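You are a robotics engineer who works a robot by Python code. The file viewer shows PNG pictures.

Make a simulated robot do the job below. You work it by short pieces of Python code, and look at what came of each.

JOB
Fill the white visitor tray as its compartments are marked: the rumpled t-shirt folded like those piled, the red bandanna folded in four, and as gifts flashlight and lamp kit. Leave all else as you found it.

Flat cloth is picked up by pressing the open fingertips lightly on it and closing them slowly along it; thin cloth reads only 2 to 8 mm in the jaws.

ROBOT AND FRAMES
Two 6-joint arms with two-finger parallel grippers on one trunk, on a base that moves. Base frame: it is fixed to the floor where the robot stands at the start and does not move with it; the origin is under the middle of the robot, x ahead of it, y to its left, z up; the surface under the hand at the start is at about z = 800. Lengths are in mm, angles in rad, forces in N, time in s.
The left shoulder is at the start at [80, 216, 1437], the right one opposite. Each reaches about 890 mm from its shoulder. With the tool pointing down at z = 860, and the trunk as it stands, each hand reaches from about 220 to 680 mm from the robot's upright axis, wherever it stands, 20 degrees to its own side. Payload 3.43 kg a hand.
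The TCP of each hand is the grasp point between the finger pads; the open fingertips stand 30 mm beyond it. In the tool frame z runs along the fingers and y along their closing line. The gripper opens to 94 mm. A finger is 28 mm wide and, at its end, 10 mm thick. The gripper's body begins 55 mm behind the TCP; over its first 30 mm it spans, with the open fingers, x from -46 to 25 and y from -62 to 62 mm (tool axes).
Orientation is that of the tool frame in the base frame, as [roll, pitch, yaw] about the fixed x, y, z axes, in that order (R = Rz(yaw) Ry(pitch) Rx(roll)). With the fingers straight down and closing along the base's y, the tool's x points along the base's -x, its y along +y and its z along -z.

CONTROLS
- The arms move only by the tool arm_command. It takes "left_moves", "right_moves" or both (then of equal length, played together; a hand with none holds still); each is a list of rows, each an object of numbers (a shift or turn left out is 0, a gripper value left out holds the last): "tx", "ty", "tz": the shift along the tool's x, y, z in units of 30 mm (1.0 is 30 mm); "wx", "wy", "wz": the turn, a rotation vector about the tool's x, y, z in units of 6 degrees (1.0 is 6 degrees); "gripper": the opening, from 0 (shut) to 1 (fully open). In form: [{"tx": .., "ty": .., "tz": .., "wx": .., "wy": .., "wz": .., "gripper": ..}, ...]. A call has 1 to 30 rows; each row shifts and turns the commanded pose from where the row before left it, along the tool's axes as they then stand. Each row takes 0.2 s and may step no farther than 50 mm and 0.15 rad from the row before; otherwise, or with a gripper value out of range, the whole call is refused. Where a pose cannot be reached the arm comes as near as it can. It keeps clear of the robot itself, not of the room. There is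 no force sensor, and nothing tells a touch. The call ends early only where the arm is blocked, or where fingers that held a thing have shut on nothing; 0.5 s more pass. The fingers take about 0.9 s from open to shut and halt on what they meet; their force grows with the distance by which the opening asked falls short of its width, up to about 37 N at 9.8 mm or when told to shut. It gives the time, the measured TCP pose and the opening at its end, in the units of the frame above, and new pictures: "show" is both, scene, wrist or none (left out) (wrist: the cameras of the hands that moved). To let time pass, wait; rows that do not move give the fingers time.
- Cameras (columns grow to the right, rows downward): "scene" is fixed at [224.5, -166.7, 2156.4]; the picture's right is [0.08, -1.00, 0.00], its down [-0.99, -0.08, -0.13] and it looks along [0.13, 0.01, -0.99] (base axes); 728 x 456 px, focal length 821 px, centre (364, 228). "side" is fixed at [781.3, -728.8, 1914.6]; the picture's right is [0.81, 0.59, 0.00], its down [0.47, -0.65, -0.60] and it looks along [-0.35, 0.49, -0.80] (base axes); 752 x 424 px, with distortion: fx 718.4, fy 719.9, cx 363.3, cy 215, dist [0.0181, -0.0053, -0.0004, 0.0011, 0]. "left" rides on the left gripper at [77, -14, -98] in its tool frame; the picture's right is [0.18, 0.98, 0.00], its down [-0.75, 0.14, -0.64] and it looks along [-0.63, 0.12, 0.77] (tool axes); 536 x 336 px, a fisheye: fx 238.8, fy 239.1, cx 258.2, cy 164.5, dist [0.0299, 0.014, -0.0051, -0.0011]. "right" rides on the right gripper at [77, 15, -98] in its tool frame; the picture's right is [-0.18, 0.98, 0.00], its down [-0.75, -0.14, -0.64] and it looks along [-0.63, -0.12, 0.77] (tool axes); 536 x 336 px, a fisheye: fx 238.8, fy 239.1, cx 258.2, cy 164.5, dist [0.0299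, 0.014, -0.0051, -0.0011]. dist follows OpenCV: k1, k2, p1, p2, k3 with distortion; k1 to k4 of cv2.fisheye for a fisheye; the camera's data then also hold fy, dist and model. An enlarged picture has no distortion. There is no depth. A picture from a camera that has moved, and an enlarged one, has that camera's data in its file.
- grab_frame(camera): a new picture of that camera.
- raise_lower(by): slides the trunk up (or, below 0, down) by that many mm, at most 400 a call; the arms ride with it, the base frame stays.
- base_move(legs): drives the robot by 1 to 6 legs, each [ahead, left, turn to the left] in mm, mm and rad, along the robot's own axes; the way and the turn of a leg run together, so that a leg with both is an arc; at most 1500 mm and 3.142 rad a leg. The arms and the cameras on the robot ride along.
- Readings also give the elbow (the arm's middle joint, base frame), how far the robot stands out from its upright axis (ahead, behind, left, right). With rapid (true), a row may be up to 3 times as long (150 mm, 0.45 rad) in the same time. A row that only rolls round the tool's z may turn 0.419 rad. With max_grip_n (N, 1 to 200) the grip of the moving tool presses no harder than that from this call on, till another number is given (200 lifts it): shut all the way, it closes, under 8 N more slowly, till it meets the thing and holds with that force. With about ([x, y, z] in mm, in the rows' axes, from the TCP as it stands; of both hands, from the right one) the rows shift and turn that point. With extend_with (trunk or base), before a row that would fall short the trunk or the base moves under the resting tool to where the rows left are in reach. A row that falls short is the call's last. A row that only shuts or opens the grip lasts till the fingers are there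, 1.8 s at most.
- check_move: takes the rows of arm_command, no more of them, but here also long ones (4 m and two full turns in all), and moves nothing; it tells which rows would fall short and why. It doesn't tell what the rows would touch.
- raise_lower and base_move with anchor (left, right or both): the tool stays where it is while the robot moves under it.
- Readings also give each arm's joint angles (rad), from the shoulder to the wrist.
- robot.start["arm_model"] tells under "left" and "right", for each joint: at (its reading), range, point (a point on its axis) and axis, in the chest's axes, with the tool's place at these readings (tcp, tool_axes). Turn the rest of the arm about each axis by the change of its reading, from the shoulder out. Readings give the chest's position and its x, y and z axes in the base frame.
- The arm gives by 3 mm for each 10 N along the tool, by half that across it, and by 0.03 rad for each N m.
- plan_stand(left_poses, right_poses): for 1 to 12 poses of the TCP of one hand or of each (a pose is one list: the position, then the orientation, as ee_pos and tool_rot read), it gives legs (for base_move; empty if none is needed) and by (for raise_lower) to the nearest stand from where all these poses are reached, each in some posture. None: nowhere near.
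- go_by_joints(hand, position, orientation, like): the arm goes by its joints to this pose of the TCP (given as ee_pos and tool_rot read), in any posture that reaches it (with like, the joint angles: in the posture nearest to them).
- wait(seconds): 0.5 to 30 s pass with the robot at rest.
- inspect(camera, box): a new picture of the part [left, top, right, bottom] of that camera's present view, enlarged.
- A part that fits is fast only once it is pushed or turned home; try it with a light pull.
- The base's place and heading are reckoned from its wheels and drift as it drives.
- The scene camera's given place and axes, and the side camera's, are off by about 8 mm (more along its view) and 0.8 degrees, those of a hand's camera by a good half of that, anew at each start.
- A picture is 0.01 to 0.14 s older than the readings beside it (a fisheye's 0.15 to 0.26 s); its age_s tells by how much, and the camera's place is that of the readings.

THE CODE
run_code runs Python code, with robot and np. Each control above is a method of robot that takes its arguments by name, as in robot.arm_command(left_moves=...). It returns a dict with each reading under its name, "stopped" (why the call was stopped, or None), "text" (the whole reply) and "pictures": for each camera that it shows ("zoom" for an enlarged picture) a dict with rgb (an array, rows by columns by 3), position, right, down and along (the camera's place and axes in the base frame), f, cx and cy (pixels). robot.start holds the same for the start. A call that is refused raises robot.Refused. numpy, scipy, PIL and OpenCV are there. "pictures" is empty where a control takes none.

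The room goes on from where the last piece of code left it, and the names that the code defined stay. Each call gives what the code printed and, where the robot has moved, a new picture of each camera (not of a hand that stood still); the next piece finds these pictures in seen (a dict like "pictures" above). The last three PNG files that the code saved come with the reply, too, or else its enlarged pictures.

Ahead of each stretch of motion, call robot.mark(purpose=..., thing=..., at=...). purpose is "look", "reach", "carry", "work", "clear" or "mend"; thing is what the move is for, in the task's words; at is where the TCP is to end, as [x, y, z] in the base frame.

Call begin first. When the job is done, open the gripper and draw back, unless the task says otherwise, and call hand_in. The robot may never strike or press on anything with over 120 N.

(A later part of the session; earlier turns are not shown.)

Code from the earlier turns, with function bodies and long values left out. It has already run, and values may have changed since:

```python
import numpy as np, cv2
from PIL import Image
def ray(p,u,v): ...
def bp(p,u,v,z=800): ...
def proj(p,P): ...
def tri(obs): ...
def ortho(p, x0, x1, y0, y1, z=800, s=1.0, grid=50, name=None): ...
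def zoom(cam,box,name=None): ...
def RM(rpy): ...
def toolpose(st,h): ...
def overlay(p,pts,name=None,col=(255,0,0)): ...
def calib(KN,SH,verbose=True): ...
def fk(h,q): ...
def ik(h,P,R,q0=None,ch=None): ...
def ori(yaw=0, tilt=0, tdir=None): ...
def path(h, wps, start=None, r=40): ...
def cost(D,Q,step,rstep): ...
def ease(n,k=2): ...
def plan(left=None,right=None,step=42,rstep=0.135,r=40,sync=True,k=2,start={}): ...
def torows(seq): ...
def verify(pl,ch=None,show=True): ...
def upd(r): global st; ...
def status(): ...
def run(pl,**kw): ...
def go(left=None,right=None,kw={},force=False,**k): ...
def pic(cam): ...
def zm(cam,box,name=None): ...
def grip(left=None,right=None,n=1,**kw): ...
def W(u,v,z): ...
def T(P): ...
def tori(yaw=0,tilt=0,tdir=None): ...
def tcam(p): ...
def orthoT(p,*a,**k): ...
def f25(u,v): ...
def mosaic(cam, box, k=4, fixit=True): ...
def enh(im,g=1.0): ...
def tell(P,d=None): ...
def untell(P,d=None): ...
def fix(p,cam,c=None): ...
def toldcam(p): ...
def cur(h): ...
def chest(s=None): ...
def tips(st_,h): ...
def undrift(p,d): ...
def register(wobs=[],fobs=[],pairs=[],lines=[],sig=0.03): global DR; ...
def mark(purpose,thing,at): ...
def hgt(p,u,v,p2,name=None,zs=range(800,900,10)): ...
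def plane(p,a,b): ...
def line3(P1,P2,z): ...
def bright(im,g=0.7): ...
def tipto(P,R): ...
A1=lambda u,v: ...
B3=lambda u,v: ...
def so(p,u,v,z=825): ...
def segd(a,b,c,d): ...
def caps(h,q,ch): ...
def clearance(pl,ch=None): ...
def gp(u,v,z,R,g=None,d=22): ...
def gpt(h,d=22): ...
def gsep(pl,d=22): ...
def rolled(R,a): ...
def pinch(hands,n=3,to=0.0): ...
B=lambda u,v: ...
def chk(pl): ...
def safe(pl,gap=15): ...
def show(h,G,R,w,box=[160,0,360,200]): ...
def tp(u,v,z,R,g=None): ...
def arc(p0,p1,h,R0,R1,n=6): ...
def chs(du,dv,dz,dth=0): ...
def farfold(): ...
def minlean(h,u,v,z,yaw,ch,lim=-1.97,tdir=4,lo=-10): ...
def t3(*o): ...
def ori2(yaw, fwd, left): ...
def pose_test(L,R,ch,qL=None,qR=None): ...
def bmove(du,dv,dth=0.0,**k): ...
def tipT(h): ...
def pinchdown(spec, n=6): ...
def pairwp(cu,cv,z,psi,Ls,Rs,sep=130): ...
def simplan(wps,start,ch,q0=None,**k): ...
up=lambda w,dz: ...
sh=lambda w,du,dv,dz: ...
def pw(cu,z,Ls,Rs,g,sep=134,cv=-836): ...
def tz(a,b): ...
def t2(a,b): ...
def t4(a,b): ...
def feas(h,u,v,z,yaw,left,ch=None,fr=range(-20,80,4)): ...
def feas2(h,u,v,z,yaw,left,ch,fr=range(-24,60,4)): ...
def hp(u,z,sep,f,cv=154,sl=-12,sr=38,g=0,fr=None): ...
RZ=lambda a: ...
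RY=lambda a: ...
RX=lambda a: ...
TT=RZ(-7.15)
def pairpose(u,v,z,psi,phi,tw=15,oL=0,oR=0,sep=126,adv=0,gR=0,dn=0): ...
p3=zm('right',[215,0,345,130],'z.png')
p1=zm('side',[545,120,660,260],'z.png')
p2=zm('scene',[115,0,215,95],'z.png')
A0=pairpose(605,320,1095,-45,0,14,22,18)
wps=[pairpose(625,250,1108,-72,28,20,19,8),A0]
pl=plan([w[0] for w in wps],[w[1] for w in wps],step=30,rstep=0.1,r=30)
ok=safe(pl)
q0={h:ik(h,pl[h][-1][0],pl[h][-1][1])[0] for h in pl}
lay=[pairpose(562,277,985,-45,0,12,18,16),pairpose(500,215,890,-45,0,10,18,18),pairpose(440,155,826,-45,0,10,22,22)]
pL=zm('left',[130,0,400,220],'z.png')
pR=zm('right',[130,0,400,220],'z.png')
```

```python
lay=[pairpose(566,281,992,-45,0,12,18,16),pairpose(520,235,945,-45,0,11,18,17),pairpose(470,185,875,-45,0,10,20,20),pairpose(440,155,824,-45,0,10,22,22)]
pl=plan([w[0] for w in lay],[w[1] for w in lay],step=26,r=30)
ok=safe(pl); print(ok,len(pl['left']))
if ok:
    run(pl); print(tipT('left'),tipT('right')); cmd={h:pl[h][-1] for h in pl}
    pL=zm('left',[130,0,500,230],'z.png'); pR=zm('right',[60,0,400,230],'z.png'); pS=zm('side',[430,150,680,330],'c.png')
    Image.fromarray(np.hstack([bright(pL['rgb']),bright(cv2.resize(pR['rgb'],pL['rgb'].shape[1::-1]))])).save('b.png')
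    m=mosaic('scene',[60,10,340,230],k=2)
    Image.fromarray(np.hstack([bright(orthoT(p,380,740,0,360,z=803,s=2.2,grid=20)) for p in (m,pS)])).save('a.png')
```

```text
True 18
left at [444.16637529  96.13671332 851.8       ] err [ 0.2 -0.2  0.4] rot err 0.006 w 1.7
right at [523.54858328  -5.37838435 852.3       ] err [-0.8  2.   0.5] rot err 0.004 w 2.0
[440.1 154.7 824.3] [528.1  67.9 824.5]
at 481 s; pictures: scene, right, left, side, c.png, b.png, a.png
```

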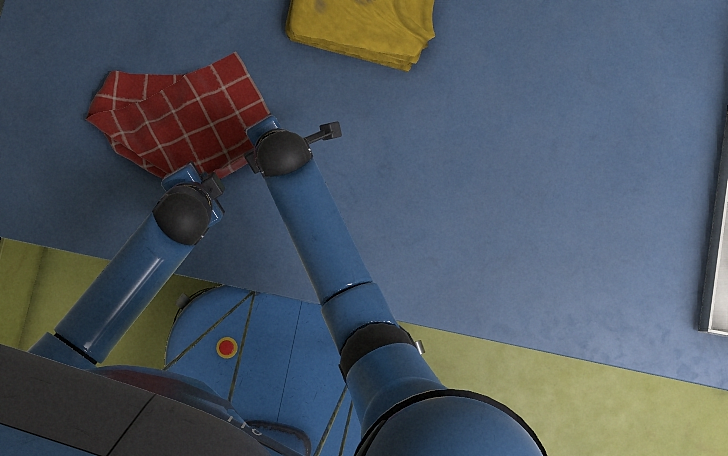

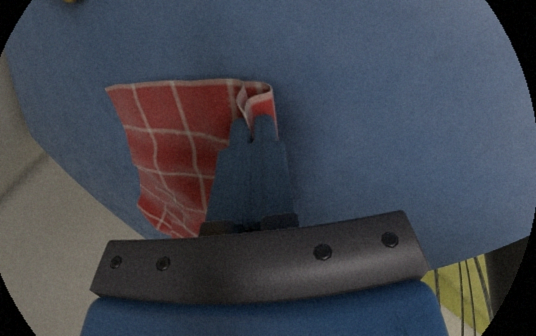

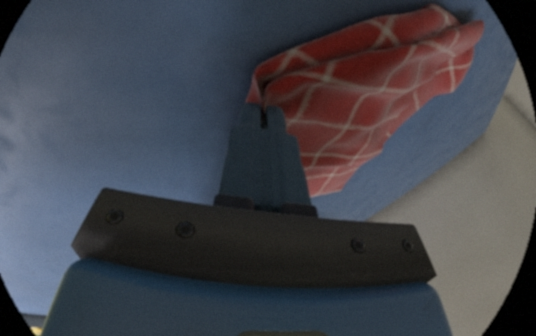

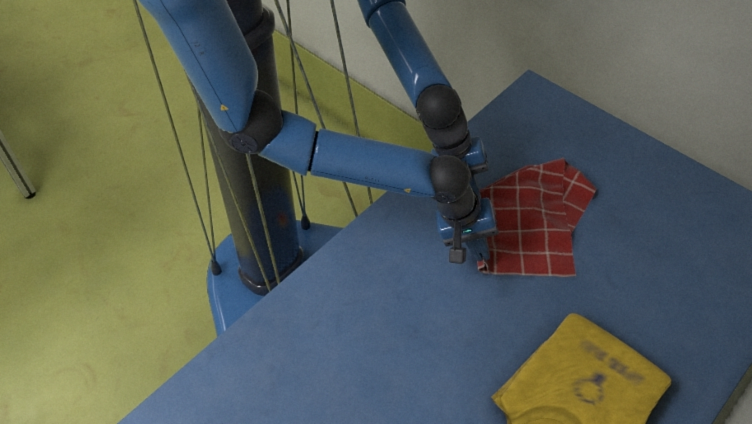

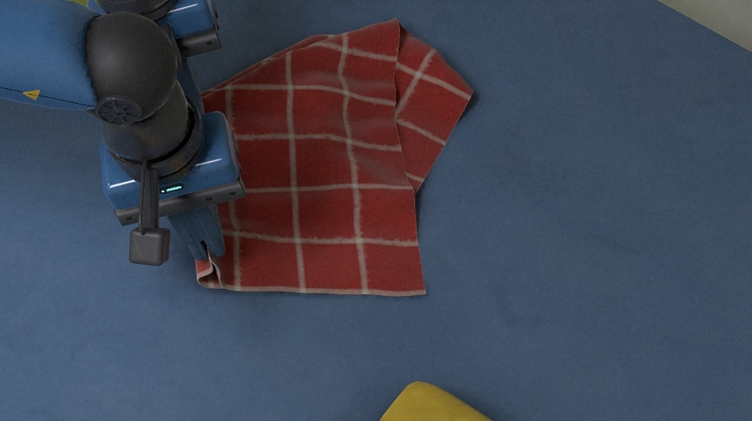

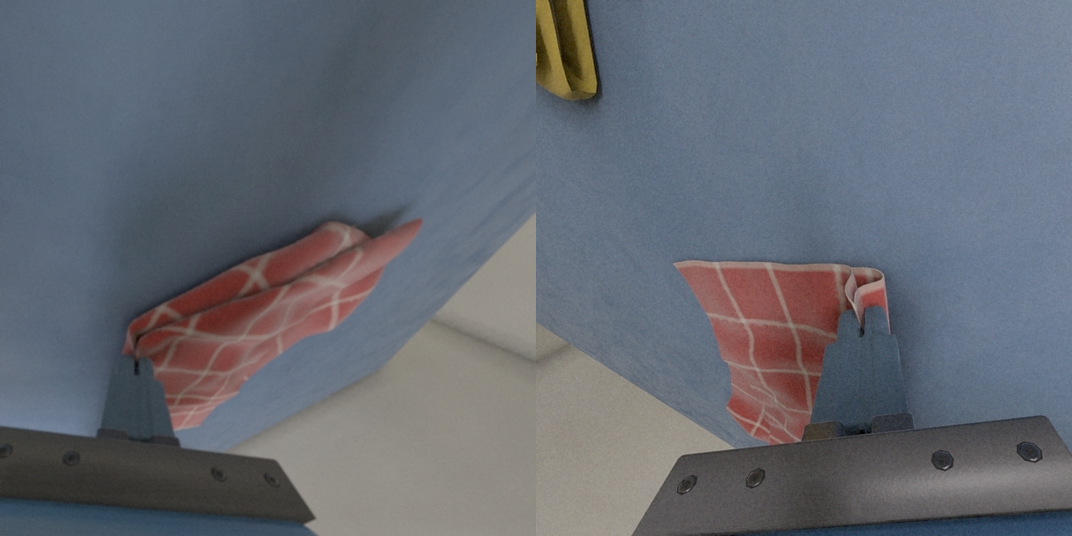

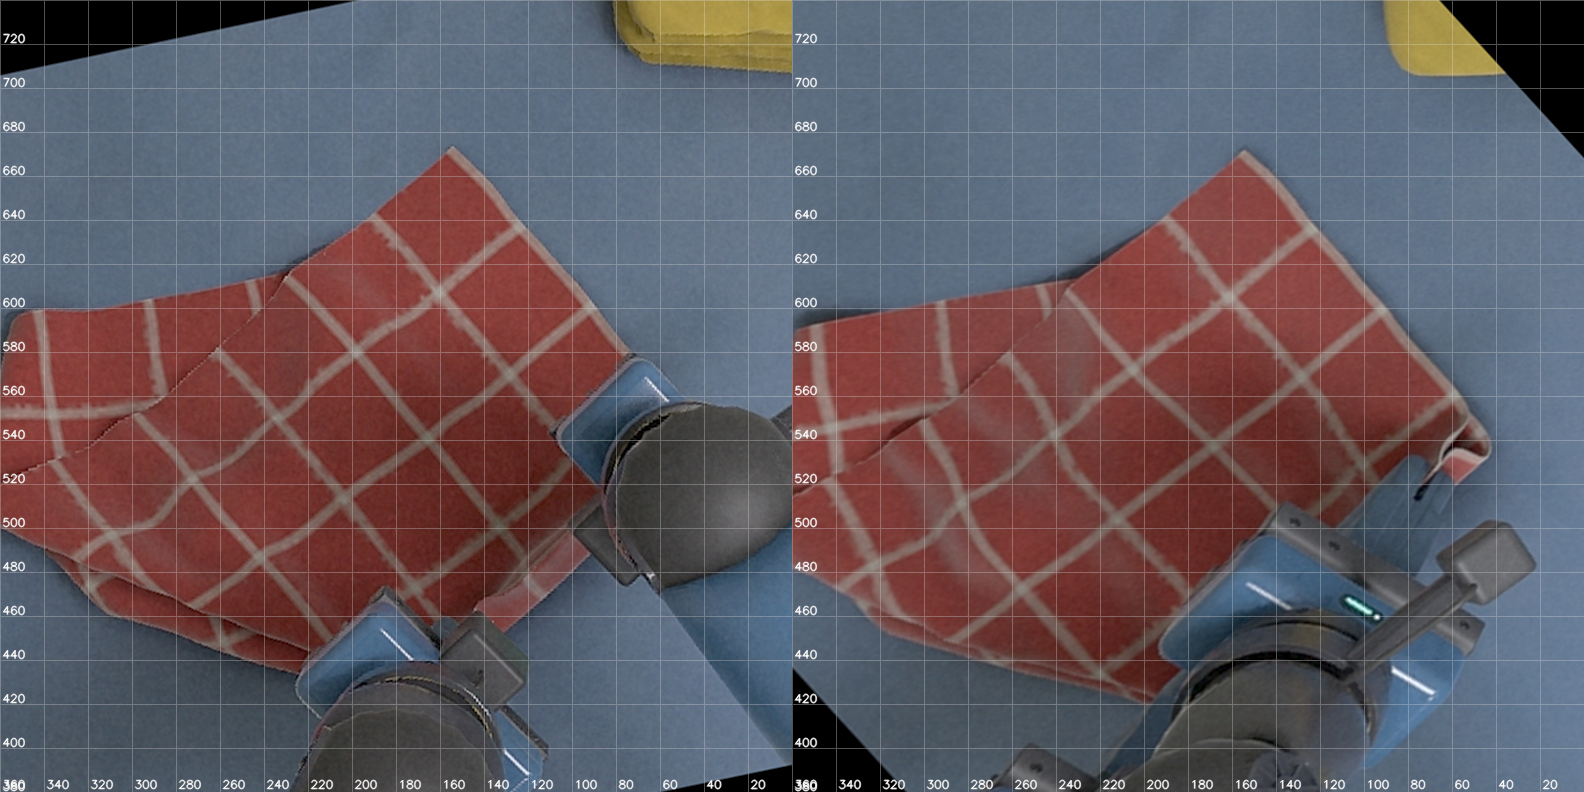

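```python
p3=zm('right',[95,50,215,130],'z.png'); p4=zm('right',[190,50,300,140],'z.png'); p1=zm('side',[470,235,590,290],'z.png')
Image.fromarray(cv2.resize(np.hstack([bright(p3['rgb']),bright(p4['rgb'])]),None,fx=1.5,fy=1.5,interpolation=cv2.INTER_CUBIC)).save('a.png')
Image.fromarray(cv2.resize(bright(p1['rgb']),None,fx=2,fy=2,interpolation=cv2.INTER_CUBIC)).save('b.png')
```

```text
at 481 s; pictures: z.png, a.png, b.png
```

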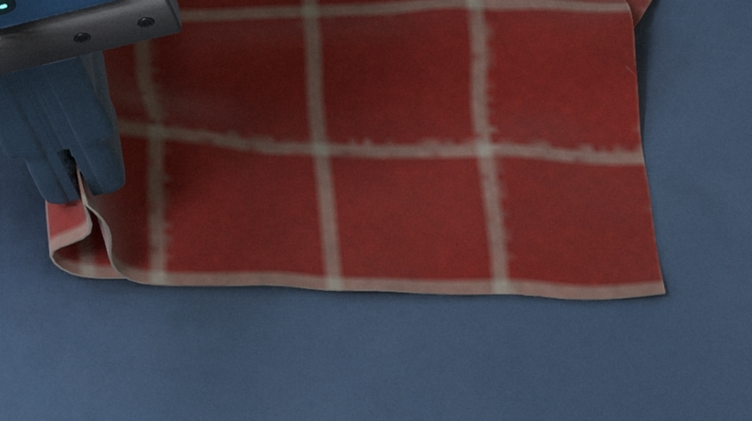

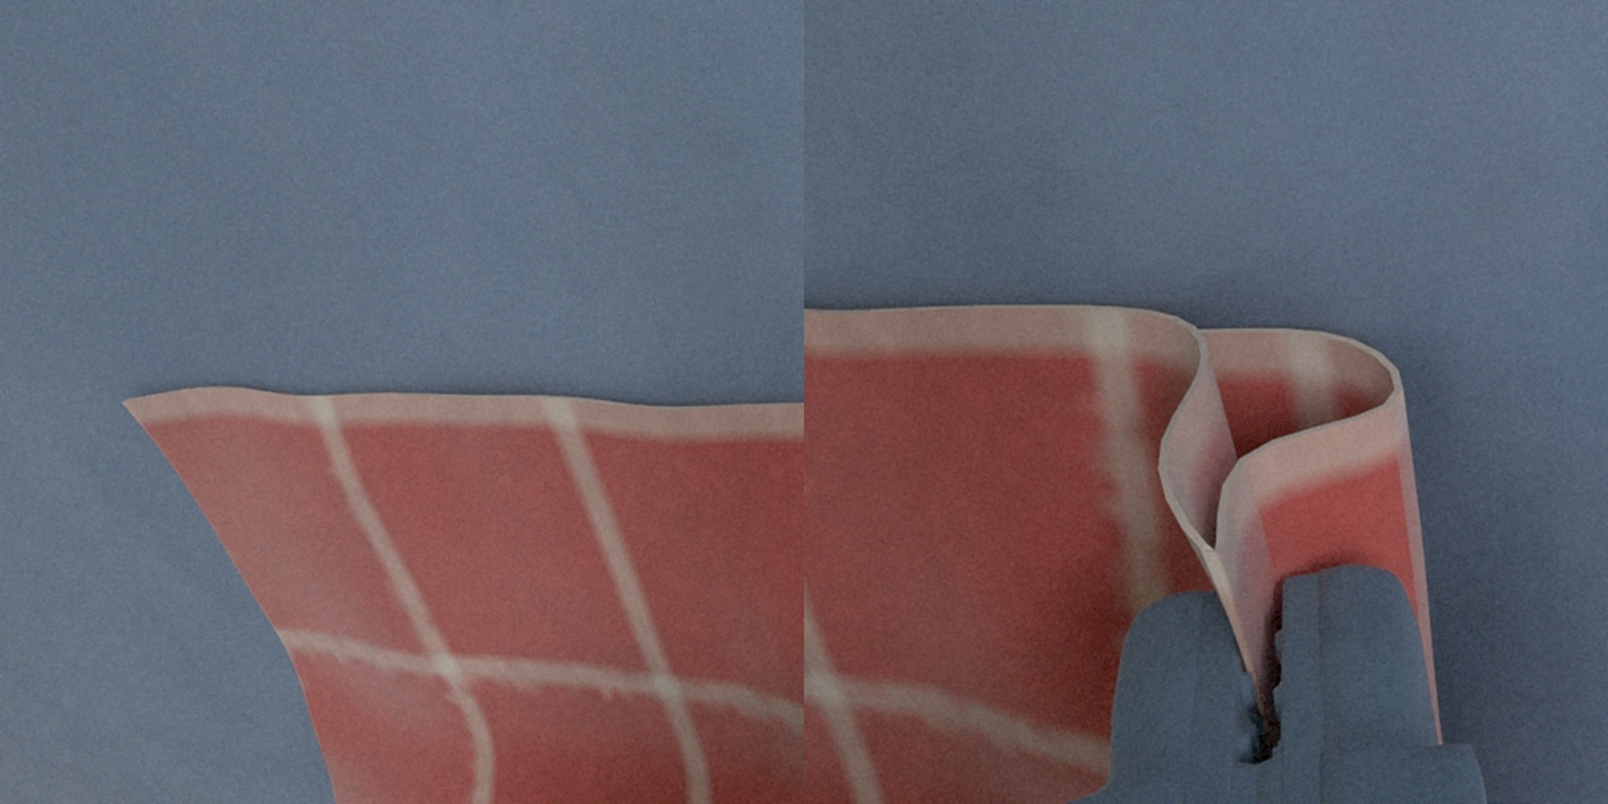

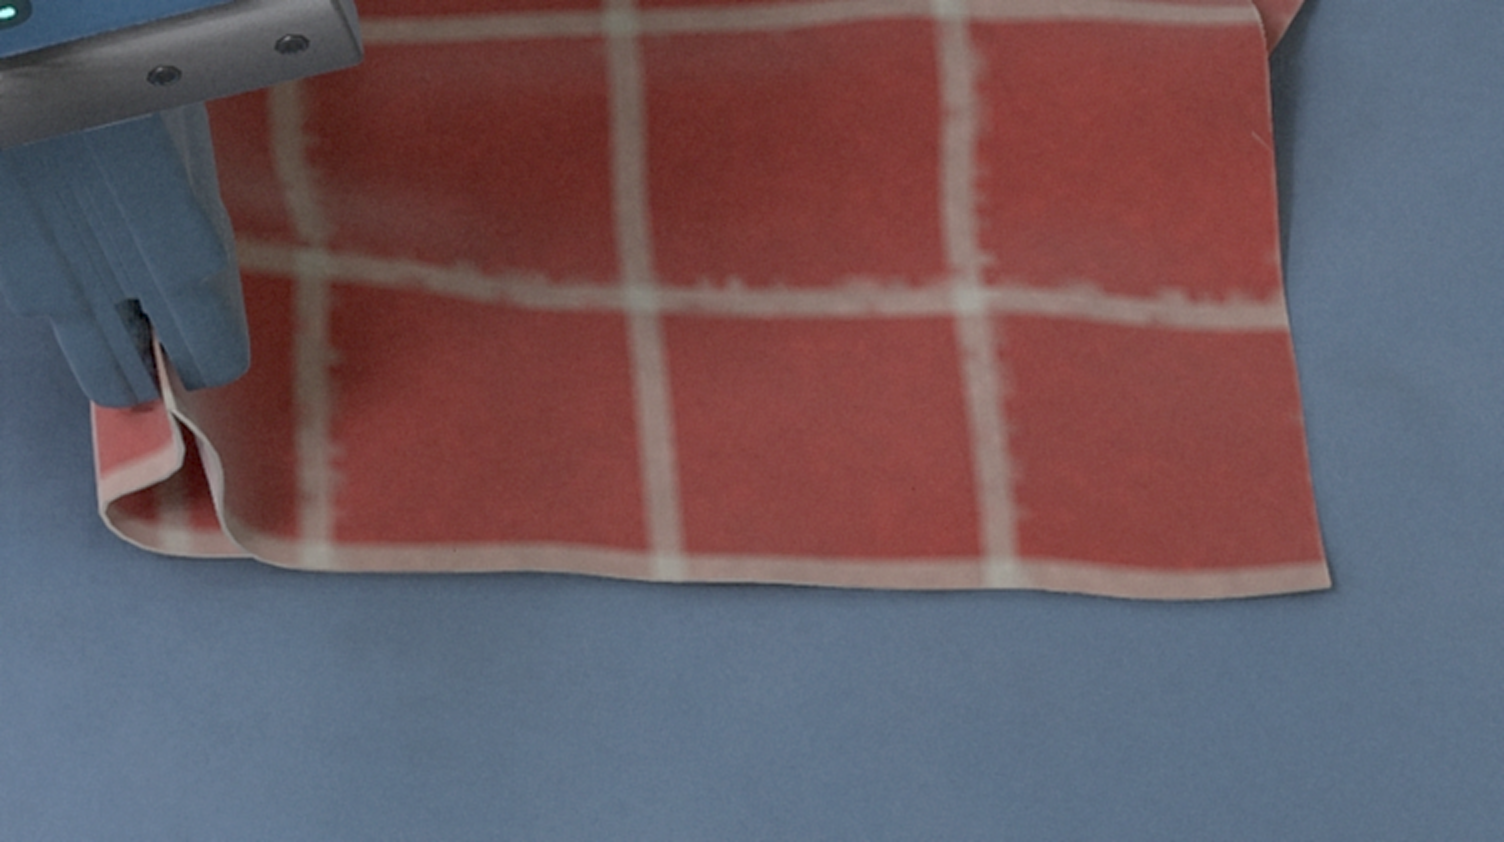

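```python
e1=pairpose(416,131,816,-45,0,6,16,24)
pl=plan([e1[0]],[e1[1]],step=14,start={h:cmd[h][:2] for h in cmd})
ok=safe(pl); print(ok,len(pl['left'])); verify(pl)
if ok:
    run(pl); print(tipT('left'),tipT('right')); cmd={h:pl[h][-1] for h in pl}
    p4=zm('right',[80,40,310,150],'z.png'); p1=zm('side',[450,225,590,300],'z.png')
    Image.fromarray(cv2.resize(bright(p4['rgb']),None,fx=2,fy=2,interpolation=cv2.INTER_CUBIC)).save('a.png')
    Image.fromarray(cv2.resize(bright(p1['rgb']),None,fx=2,fy=2,interpolation=cv2.INTER_CUBIC)).save('b.png')
```

```text
True 6
left rows 5 maxerr 0.0 bad [] qmin [-0.49 -0.35  0.    1.69 -0.32 -1.19 -0.32] qmax [-0.41 -0.32  0.    1.7  -0.25 -1.05 -0.27] dq 0.04 elbow end [ 110.  226. 1141.]
right rows 5 maxerr 0.0 bad [] qmin [-0.63  0.    0.    1.26  0.06 -0.99 -1.75] qmax [-0.61  0.11  0.    1.35  0.07 -0.94 -1.72] dq 0.04 elbow end [ 168. -229. 1134.]
left at [421.40904782  75.02382517 845.1       ] err [ 0.8 -0.6  0.4] rot err 0.004 w 2.0
right at [496.16476881 -26.98687123 843.7       ] err [-0.6  1.8  0.3] rot err 0.002 w 2.0
[416.8 130.6 816.4] [504.3  43.6 816.3]
at 483 s; pictures: scene, right, left, side, z.png, a.png, b.png
```

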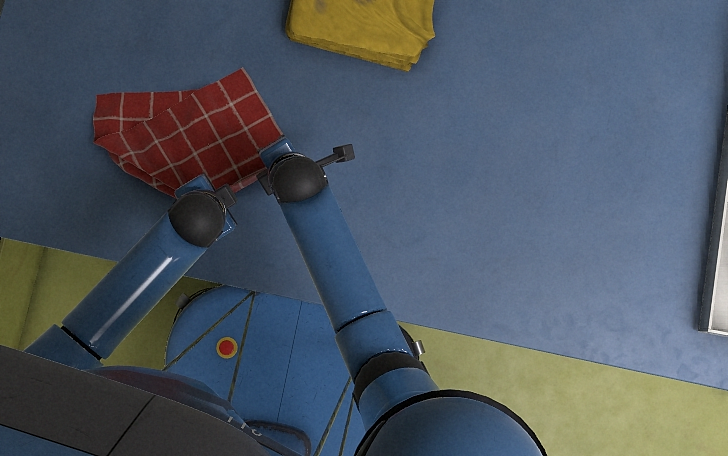

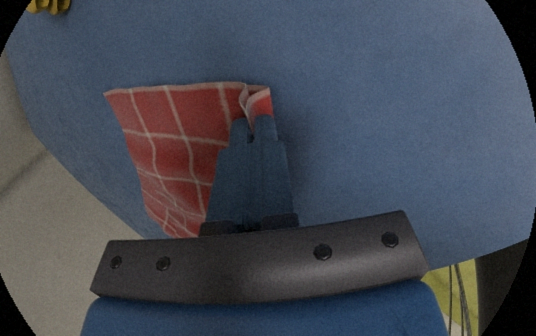

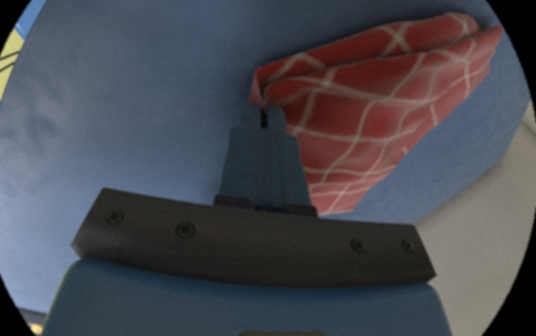

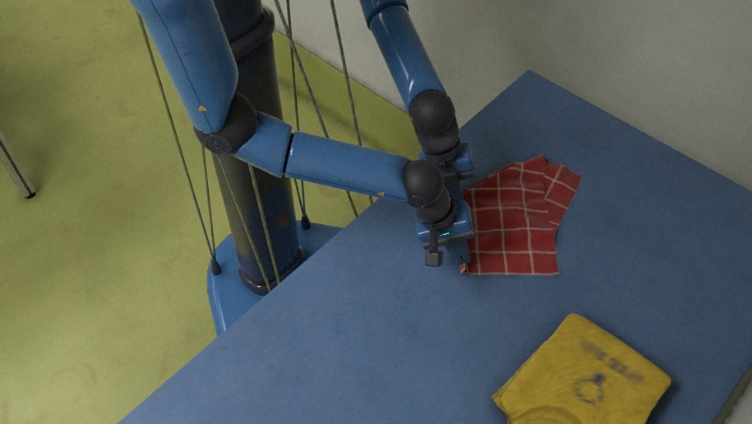

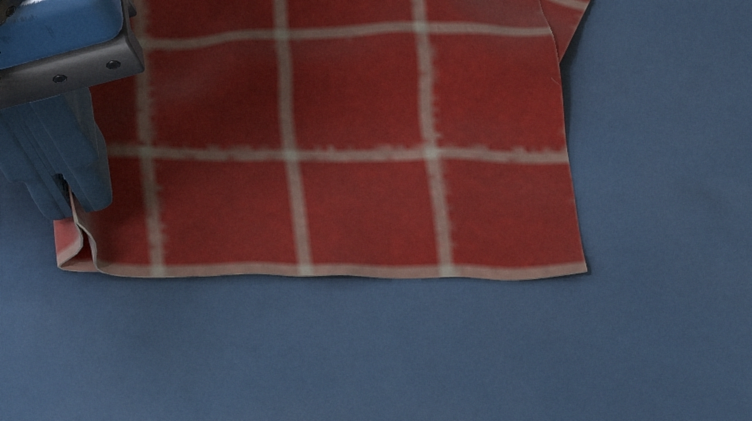

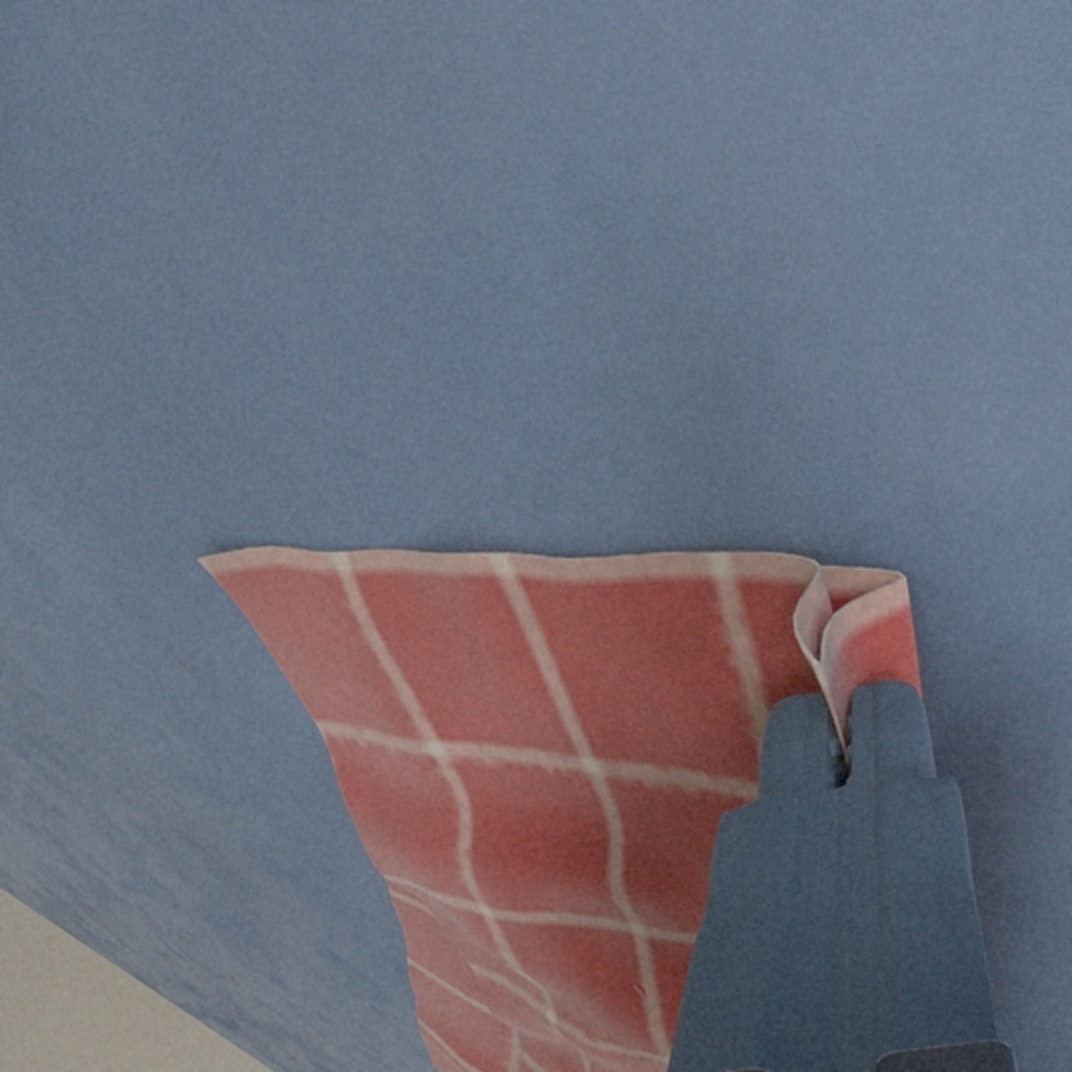

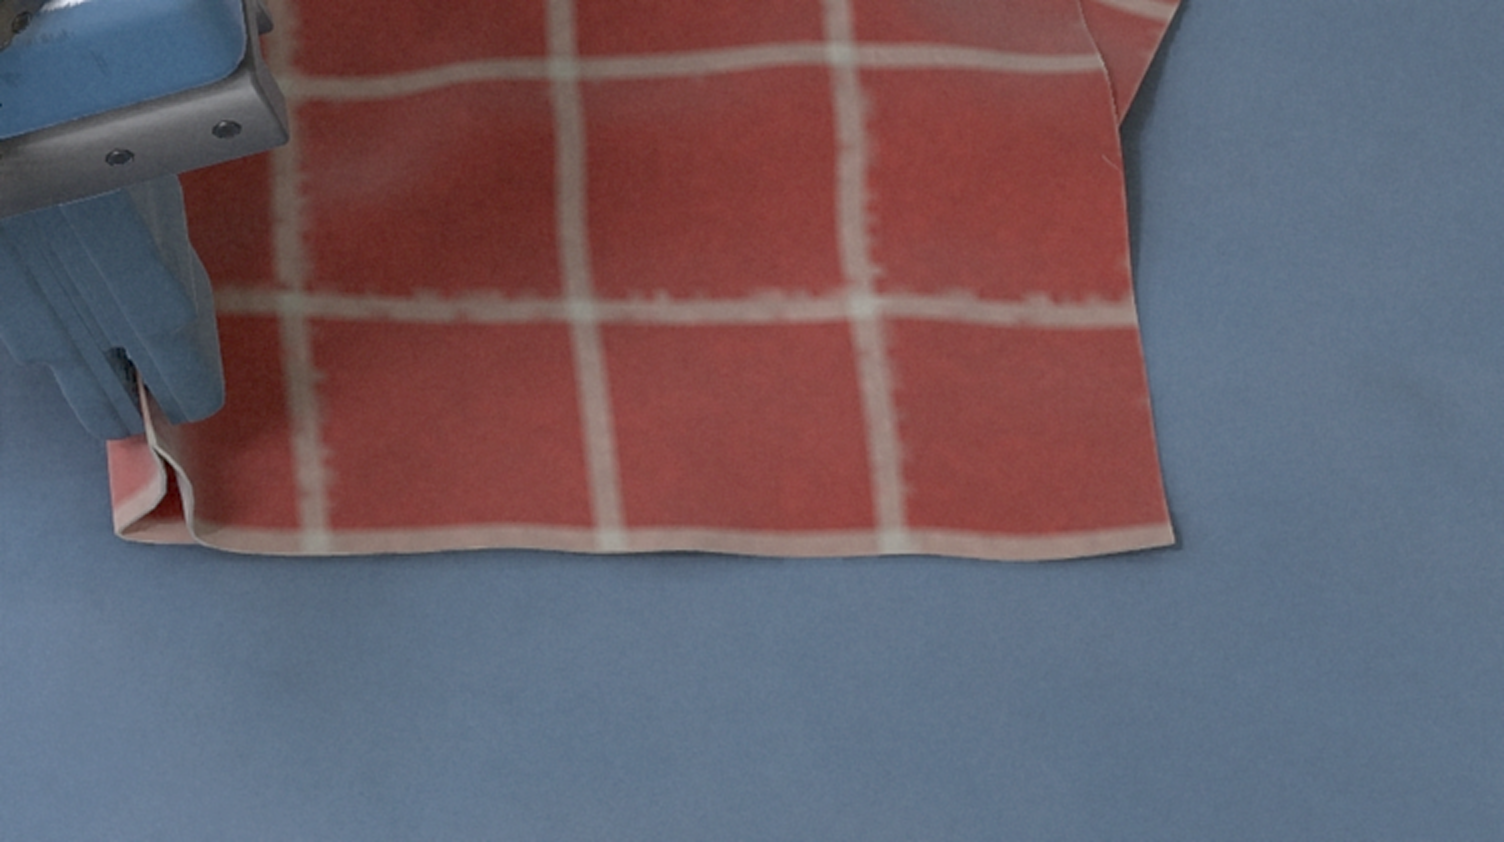

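```python
a1=pairpose(404,119,817,-45,0,6,15,24); a2=pairpose(398,113,846,-45,0,4,12,20)
pl=plan([(a1[0][0],a1[0][1],0.22),(a2[0][0],a2[0][1],0.25),tp(470,175,890,ori2(-75,8,0),0.4)],
        [(a1[1][0],a1[1][1],0.22),(a2[1][0],a2[1][1],0.25),tp(478,-12,885,ori2(110,8,6),0.35)],step=24,r=14,start={h:cmd[h][:2] for h in cmd})
for h in pl:
    s=pl[h]; pl[h]=[s[0],(s[0][0],s[0][1],0.18)]+[(a,b,max(g,0.2)) for a,b,g in s[1:]]
ok=safe(pl); print(ok,len(pl['left'])); verify(pl)
if ok:
    mark('clear','red bandanna',pl['left'][-1][0]); run(pl); cmd={h:pl[h][-1] for h in pl}
    pR=zm('right',[60,0,380,230],'z.png'); pS=zm('side',[430,150,640,320],'c.png')
    m=mosaic('scene',[60,10,340,230],k=2)
    Image.fromarray(np.hstack([bright(orthoT(p,440,700,-40,220,z=803,s=2.4,grid=20)) for p in (m,pS,pR)])).save('a.png')
```

```text
True 11
left rows 10 maxerr 0.0 bad [] qmin [-0.54 -0.33  0.    1.69 -0.25 -1.51 -1.21] qmax [-0.12 -0.19  0.    1.85 -0.01 -1.19 -0.23] dq 0.2 elbow end [ 144.  189. 1134.]
right rows 10 maxerr 0.0 bad [] qmin [-0.61 -0.05  0.    1.35  0.01 -1.46 -1.75] qmax [-0.57  0.    0.    1.68  0.08 -0.94 -1.32] dq 0.13 elbow end [ 154. -237. 1133.]
left at [484.04482786 115.08925988 920.1       ] err [ 0.1 -0.6  0.4] rot err 0.007 w 38.0
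right at [467.24515803 -71.95025758 915.1       ] err [-1.   2.   0.6] rot err 0.007 w 32.3
at 486 s; pictures: scene, right, left, side, z.png, c.png, a.png
```

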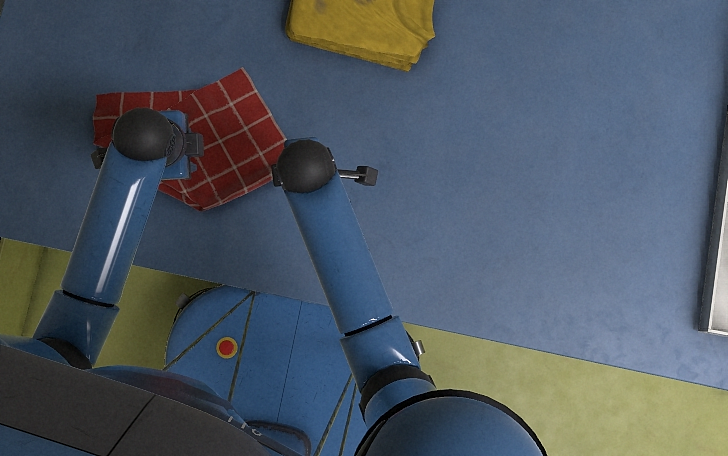

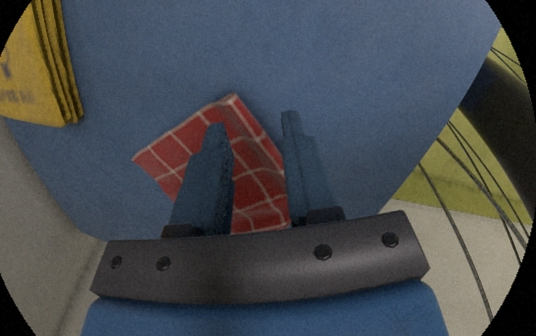

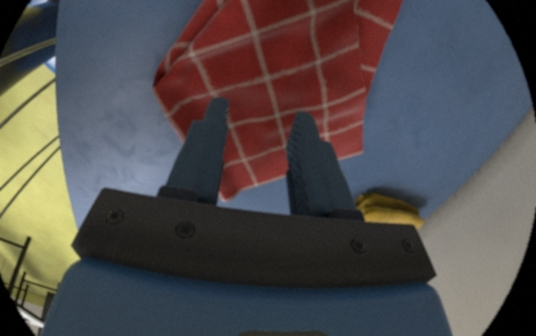

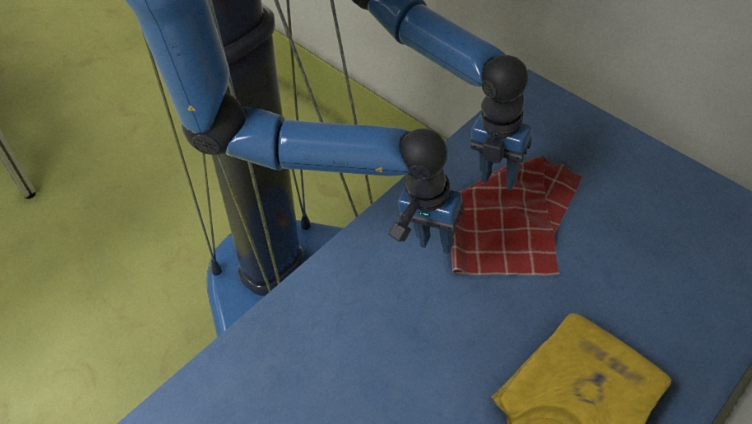

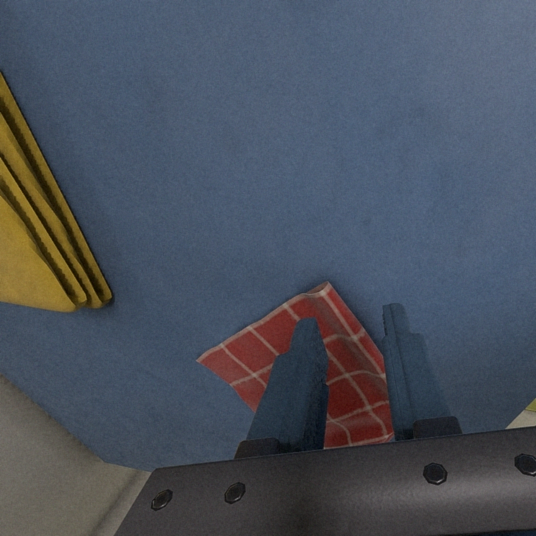

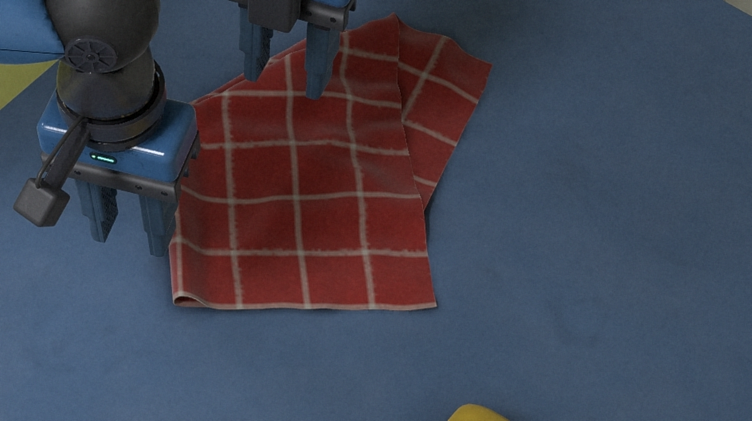

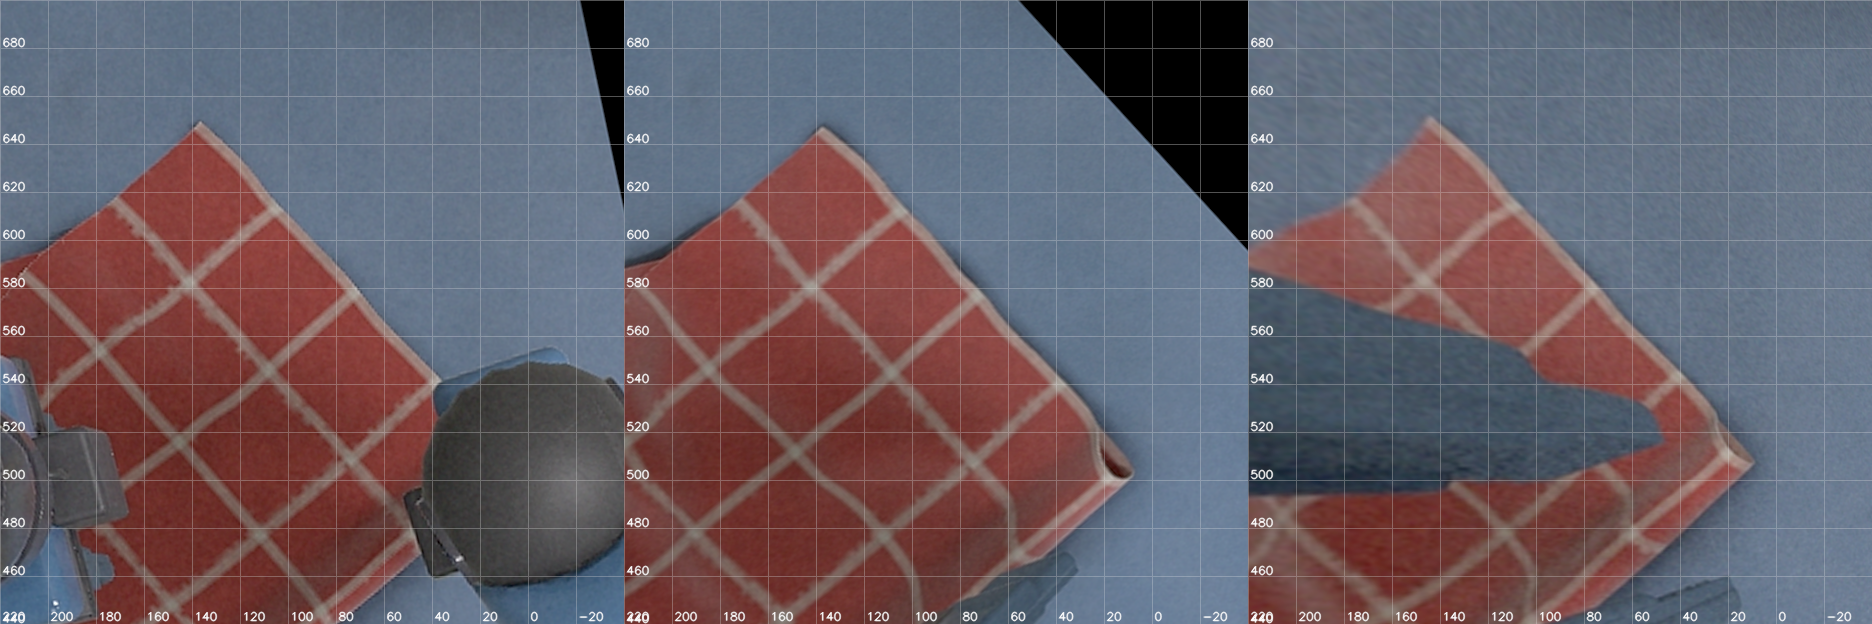

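```python
psi=-138.6; e_=np.array([np.cos(np.radians(psi)),np.sin(np.radians(psi))]); n_=np.array([-e_[1],e_[0]]); print(n_)
bb=lambda yaw:TT.T@ori2(yaw,0,0)
def eo(h,psi,out,inp=0):   # out: fingertips lean toward the pair's +y; inp: fingertips lean toward the other hand
    return TT@RZ(psi)@RX(out)@(RY(-inp)@bb(0) if h=='left' else RY(inp)@bb(180))
C1=np.array([650,140.]); 
pLc=C1+36*e_-21*n_; pRc=C1+169*e_-21*n_; print(pLc,pRc)
ch=chest(); qL=[0,0.3,0,1.2,0,-1.5,-2.3]; qR=[-0.6,0.3,0,1.2,0,-1.5,-0.1]
for iL,iR in ((0,0),(0,4),(0,8),(2,8)):
    pose_test(tp(*pLc,803,eo('left',psi,-4,iL)),tp(*pRc,803,eo('right',psi,-4,iR)),ch,qL,qR)
    pose_test(tp(*pLc,803,eo('left',psi,-8,iL)),tp(*pRc,803,eo('right',psi,-8,iR)),ch,qL,qR)
print('high')
for U,z_,f in ((600,1100,25),(650,1230,40),(650,1230,50),(700,1230,40),(720,1230,35),(720,1170,30)):
    print(U,z_,f,end=' '); pose_test(tp(U,60,z_,eo('left',-90,f)),tp(U,-73,z_,eo('right',-90,f)),ch,[0,0.3,0,1.8,0,-1.6,-1.5],[0,0.3,0,1.8,0,-1.6,-1.3])
```

```text
[ 0.66131187 -0.75011107]
[609.10845232 131.94510531] [509.34368006  43.99062722]
L [-0.2   0.45  0.    0.75 -0.05 -1.25 -2.23] 0.0 R [-0.6   0.31  0.    0.97  0.07 -1.29 -0.11] 0.0 gap [19  1  2]
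L [-0.22  0.53  0.    0.61 -0.09 -1.25 -2.19] 0.0 R [-0.57  0.32  0.    0.95  0.14 -1.29 -0.17] 0.0 gap [21  1  2]
L [-0.2   0.45  0.    0.75 -0.05 -1.25 -2.23] 0.0 R [-0.6   0.26  0.    1.05  0.08 -1.25 -0.12] 0.0 gap [32  1  2]
L [-0.22  0.53  0.    0.61 -0.09 -1.25 -2.19] 0.0 R [-0.56  0.27  0.    1.03  0.16 -1.25 -0.17] 0.0 gap [35  1  2]
L [-0.2   0.45  0.    0.75 -0.05 -1.25 -2.23] 0.0 R [-0.6   0.2   0.    1.12  0.09 -1.19 -0.12] 0.0 gap [46  1  2]
L [-0.22  0.53  0.    0.61 -0.09 -1.25 -2.19] 0.0 R [-0.56  0.21  0.    1.1   0.17 -1.2  -0.18] 0.0 gap [49  1  2]
L [-0.19  0.48  0.    0.7  -0.02 -1.26 -2.25] 0.0 R [-0.6   0.2   0.    1.12  0.09 -1.19 -0.12] 0.0 gap [53  1  2]
L [-0.21  0.56  0.    0.55 -0.06 -1.24 -2.21] 0.0 R [-0.56  0.21  0.    1.1   0.17 -1.2  -0.18] 0.0 gap [56  1  2]
high
600 1100 25 L [-0.42  0.18  0.    2.05 -0.17 -1.82 -1.26] 0.0 R [-0.41  0.17  0.    2.07 -0.18 -1.83 -1.22] 0.0 gap [37  2  2]
650 1230 40 L [-0.42  0.36  0.    2.17 -0.26 -1.86 -1.34] 0.0 R [-0.41  0.35  0.    2.19 -0.29 -1.88 -1.32] 0.0 gap [37  2  2]
650 1230 50 L [-0.45  0.24  0.    2.23 -0.32 -1.65 -1.32] 0.0 R [-0.44  0.23  0.    2.25 -0.36 -1.66 -1.29] 0.0 gap [37  2  2]
700 1230 40 L [-0.37  0.45  0.    2.   -0.22 -1.79 -1.35] 0.0 R [-0.36  0.44  0.    2.03 -0.25 -1.8  -1.33] 0.0 gap [37  2  2]
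720 1230 35 L [-0.34  0.55  0.    1.88 -0.19 -1.84 -1.36] 0.0 R [-0.33  0.53  0.    1.91 -0.21 -1.86 -1.34] 0.0 gap [37  2  2]
720 1170 30 L [-0.33  0.5   0.    1.78 -0.15 -1.77 -1.33] 0.0 R [-0.31  0.48  0.    1.8  -0.17 -1.79 -1.31] 0.0 gap [37  2  2]
at 486 s; pictures: none, as the robot has not moved
```

```python
g0=0.54
pl=plan([tp(560,165,875,ori2(-112,2,0),0.5),tp(*pLc,838,eo('left',psi,-4,0),g0)],[tp(495,12,868,ori2(72,4,5),0.48),tp(*pRc,838,eo('right',psi,-4,3),g0)],step=36,start={h:cmd[h][:2] for h in cmd})
ok=safe(pl); print(ok,len(pl['left'])); clearance(pl)
def orthoE(p,C,e,s0,s1,t0,t1,z=802,s=4):
    # edge-aligned view: columns run along the edge from C, rows outward (up)
    n=np.array([-e[1],e[0]]); S,Tt=np.meshgrid(np.arange(s0,s1,1/s),np.arange(t1,t0,-1/s))
    uv=C[None,None]+S[...,None]*e+Tt[...,None]*n
    big=orthoT(p,uv[...,0].min()-2,uv[...,0].max()+2,uv[...,1].min()-2,uv[...,1].max()+2,z=z,s=s,grid=10000)
    big=np.asarray(big); mx=((uv[...,1].max()+2-uv[...,1])*s).astype('float32'); my=((uv[...,0].max()+2-uv[...,0])*s).astype('float32')
    o=np.ascontiguousarray(bright(cv2.remap(big,mx,my,cv2.INTER_LINEAR)))
    for a in range(int(np.ceil(s0/10))*10,s1,10):
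        x=int((a-s0)*s); cv2.line(o,(x,0),(x,8),(255,255,255),1); cv2.putText(o,str(a),(x+1,18),0,0.32,(255,255,255),1)
    for b in range(int(np.ceil(t0/10))*10,t1,10):
        y=int((t1-b)*s); ov=o.copy(); cv2.line(ov,(0,y),(o.shape[1],y),(255,255,255),1); o=cv2.addWeighted(ov,.35,o,.65,0); cv2.putText(o,str(b),(1,y-2),0,0.35,(255,255,255),1)
    return o
if ok:
    mark('reach','red bandanna',tp(*pLc,803,eo('left',psi,-4,0))[0]); run(pl); cmd={h:pl[h][-1] for h in pl}
    pL=zm('left',[130,0,400,220],'z.png'); pR=zm('right',[130,0,400,220],'z.png')
    Image.fromarray(np.hstack([bright(pL['rgb']),bright(cv2.resize(pR['rgb'],pL['rgb'].shape[1::-1]))])).save('b.png')
    Image.fromarray(np.vstack([orthoE(p,C1,e_,-20,220,-60,30,s=5) for p in (pL,pR)])).save('a.png')
```

```text
True 12
arm gap [106, 103, 99, 93, 88, 84, 78, 69, 54, 39, 29, 24] lowest body z 911
left at [622.55739256  53.59479331 867.9       ] err [ 0.6  0.2 -0. ] rot err 0.002 w 49.8
right at [510.04814052 -20.89573095 867.8       ] err [-0.7  1.5 -0.1] rot err 0.008 w 50.5
at 488 s; pictures: scene, right, left, side, z.png, b.png, a.png
```

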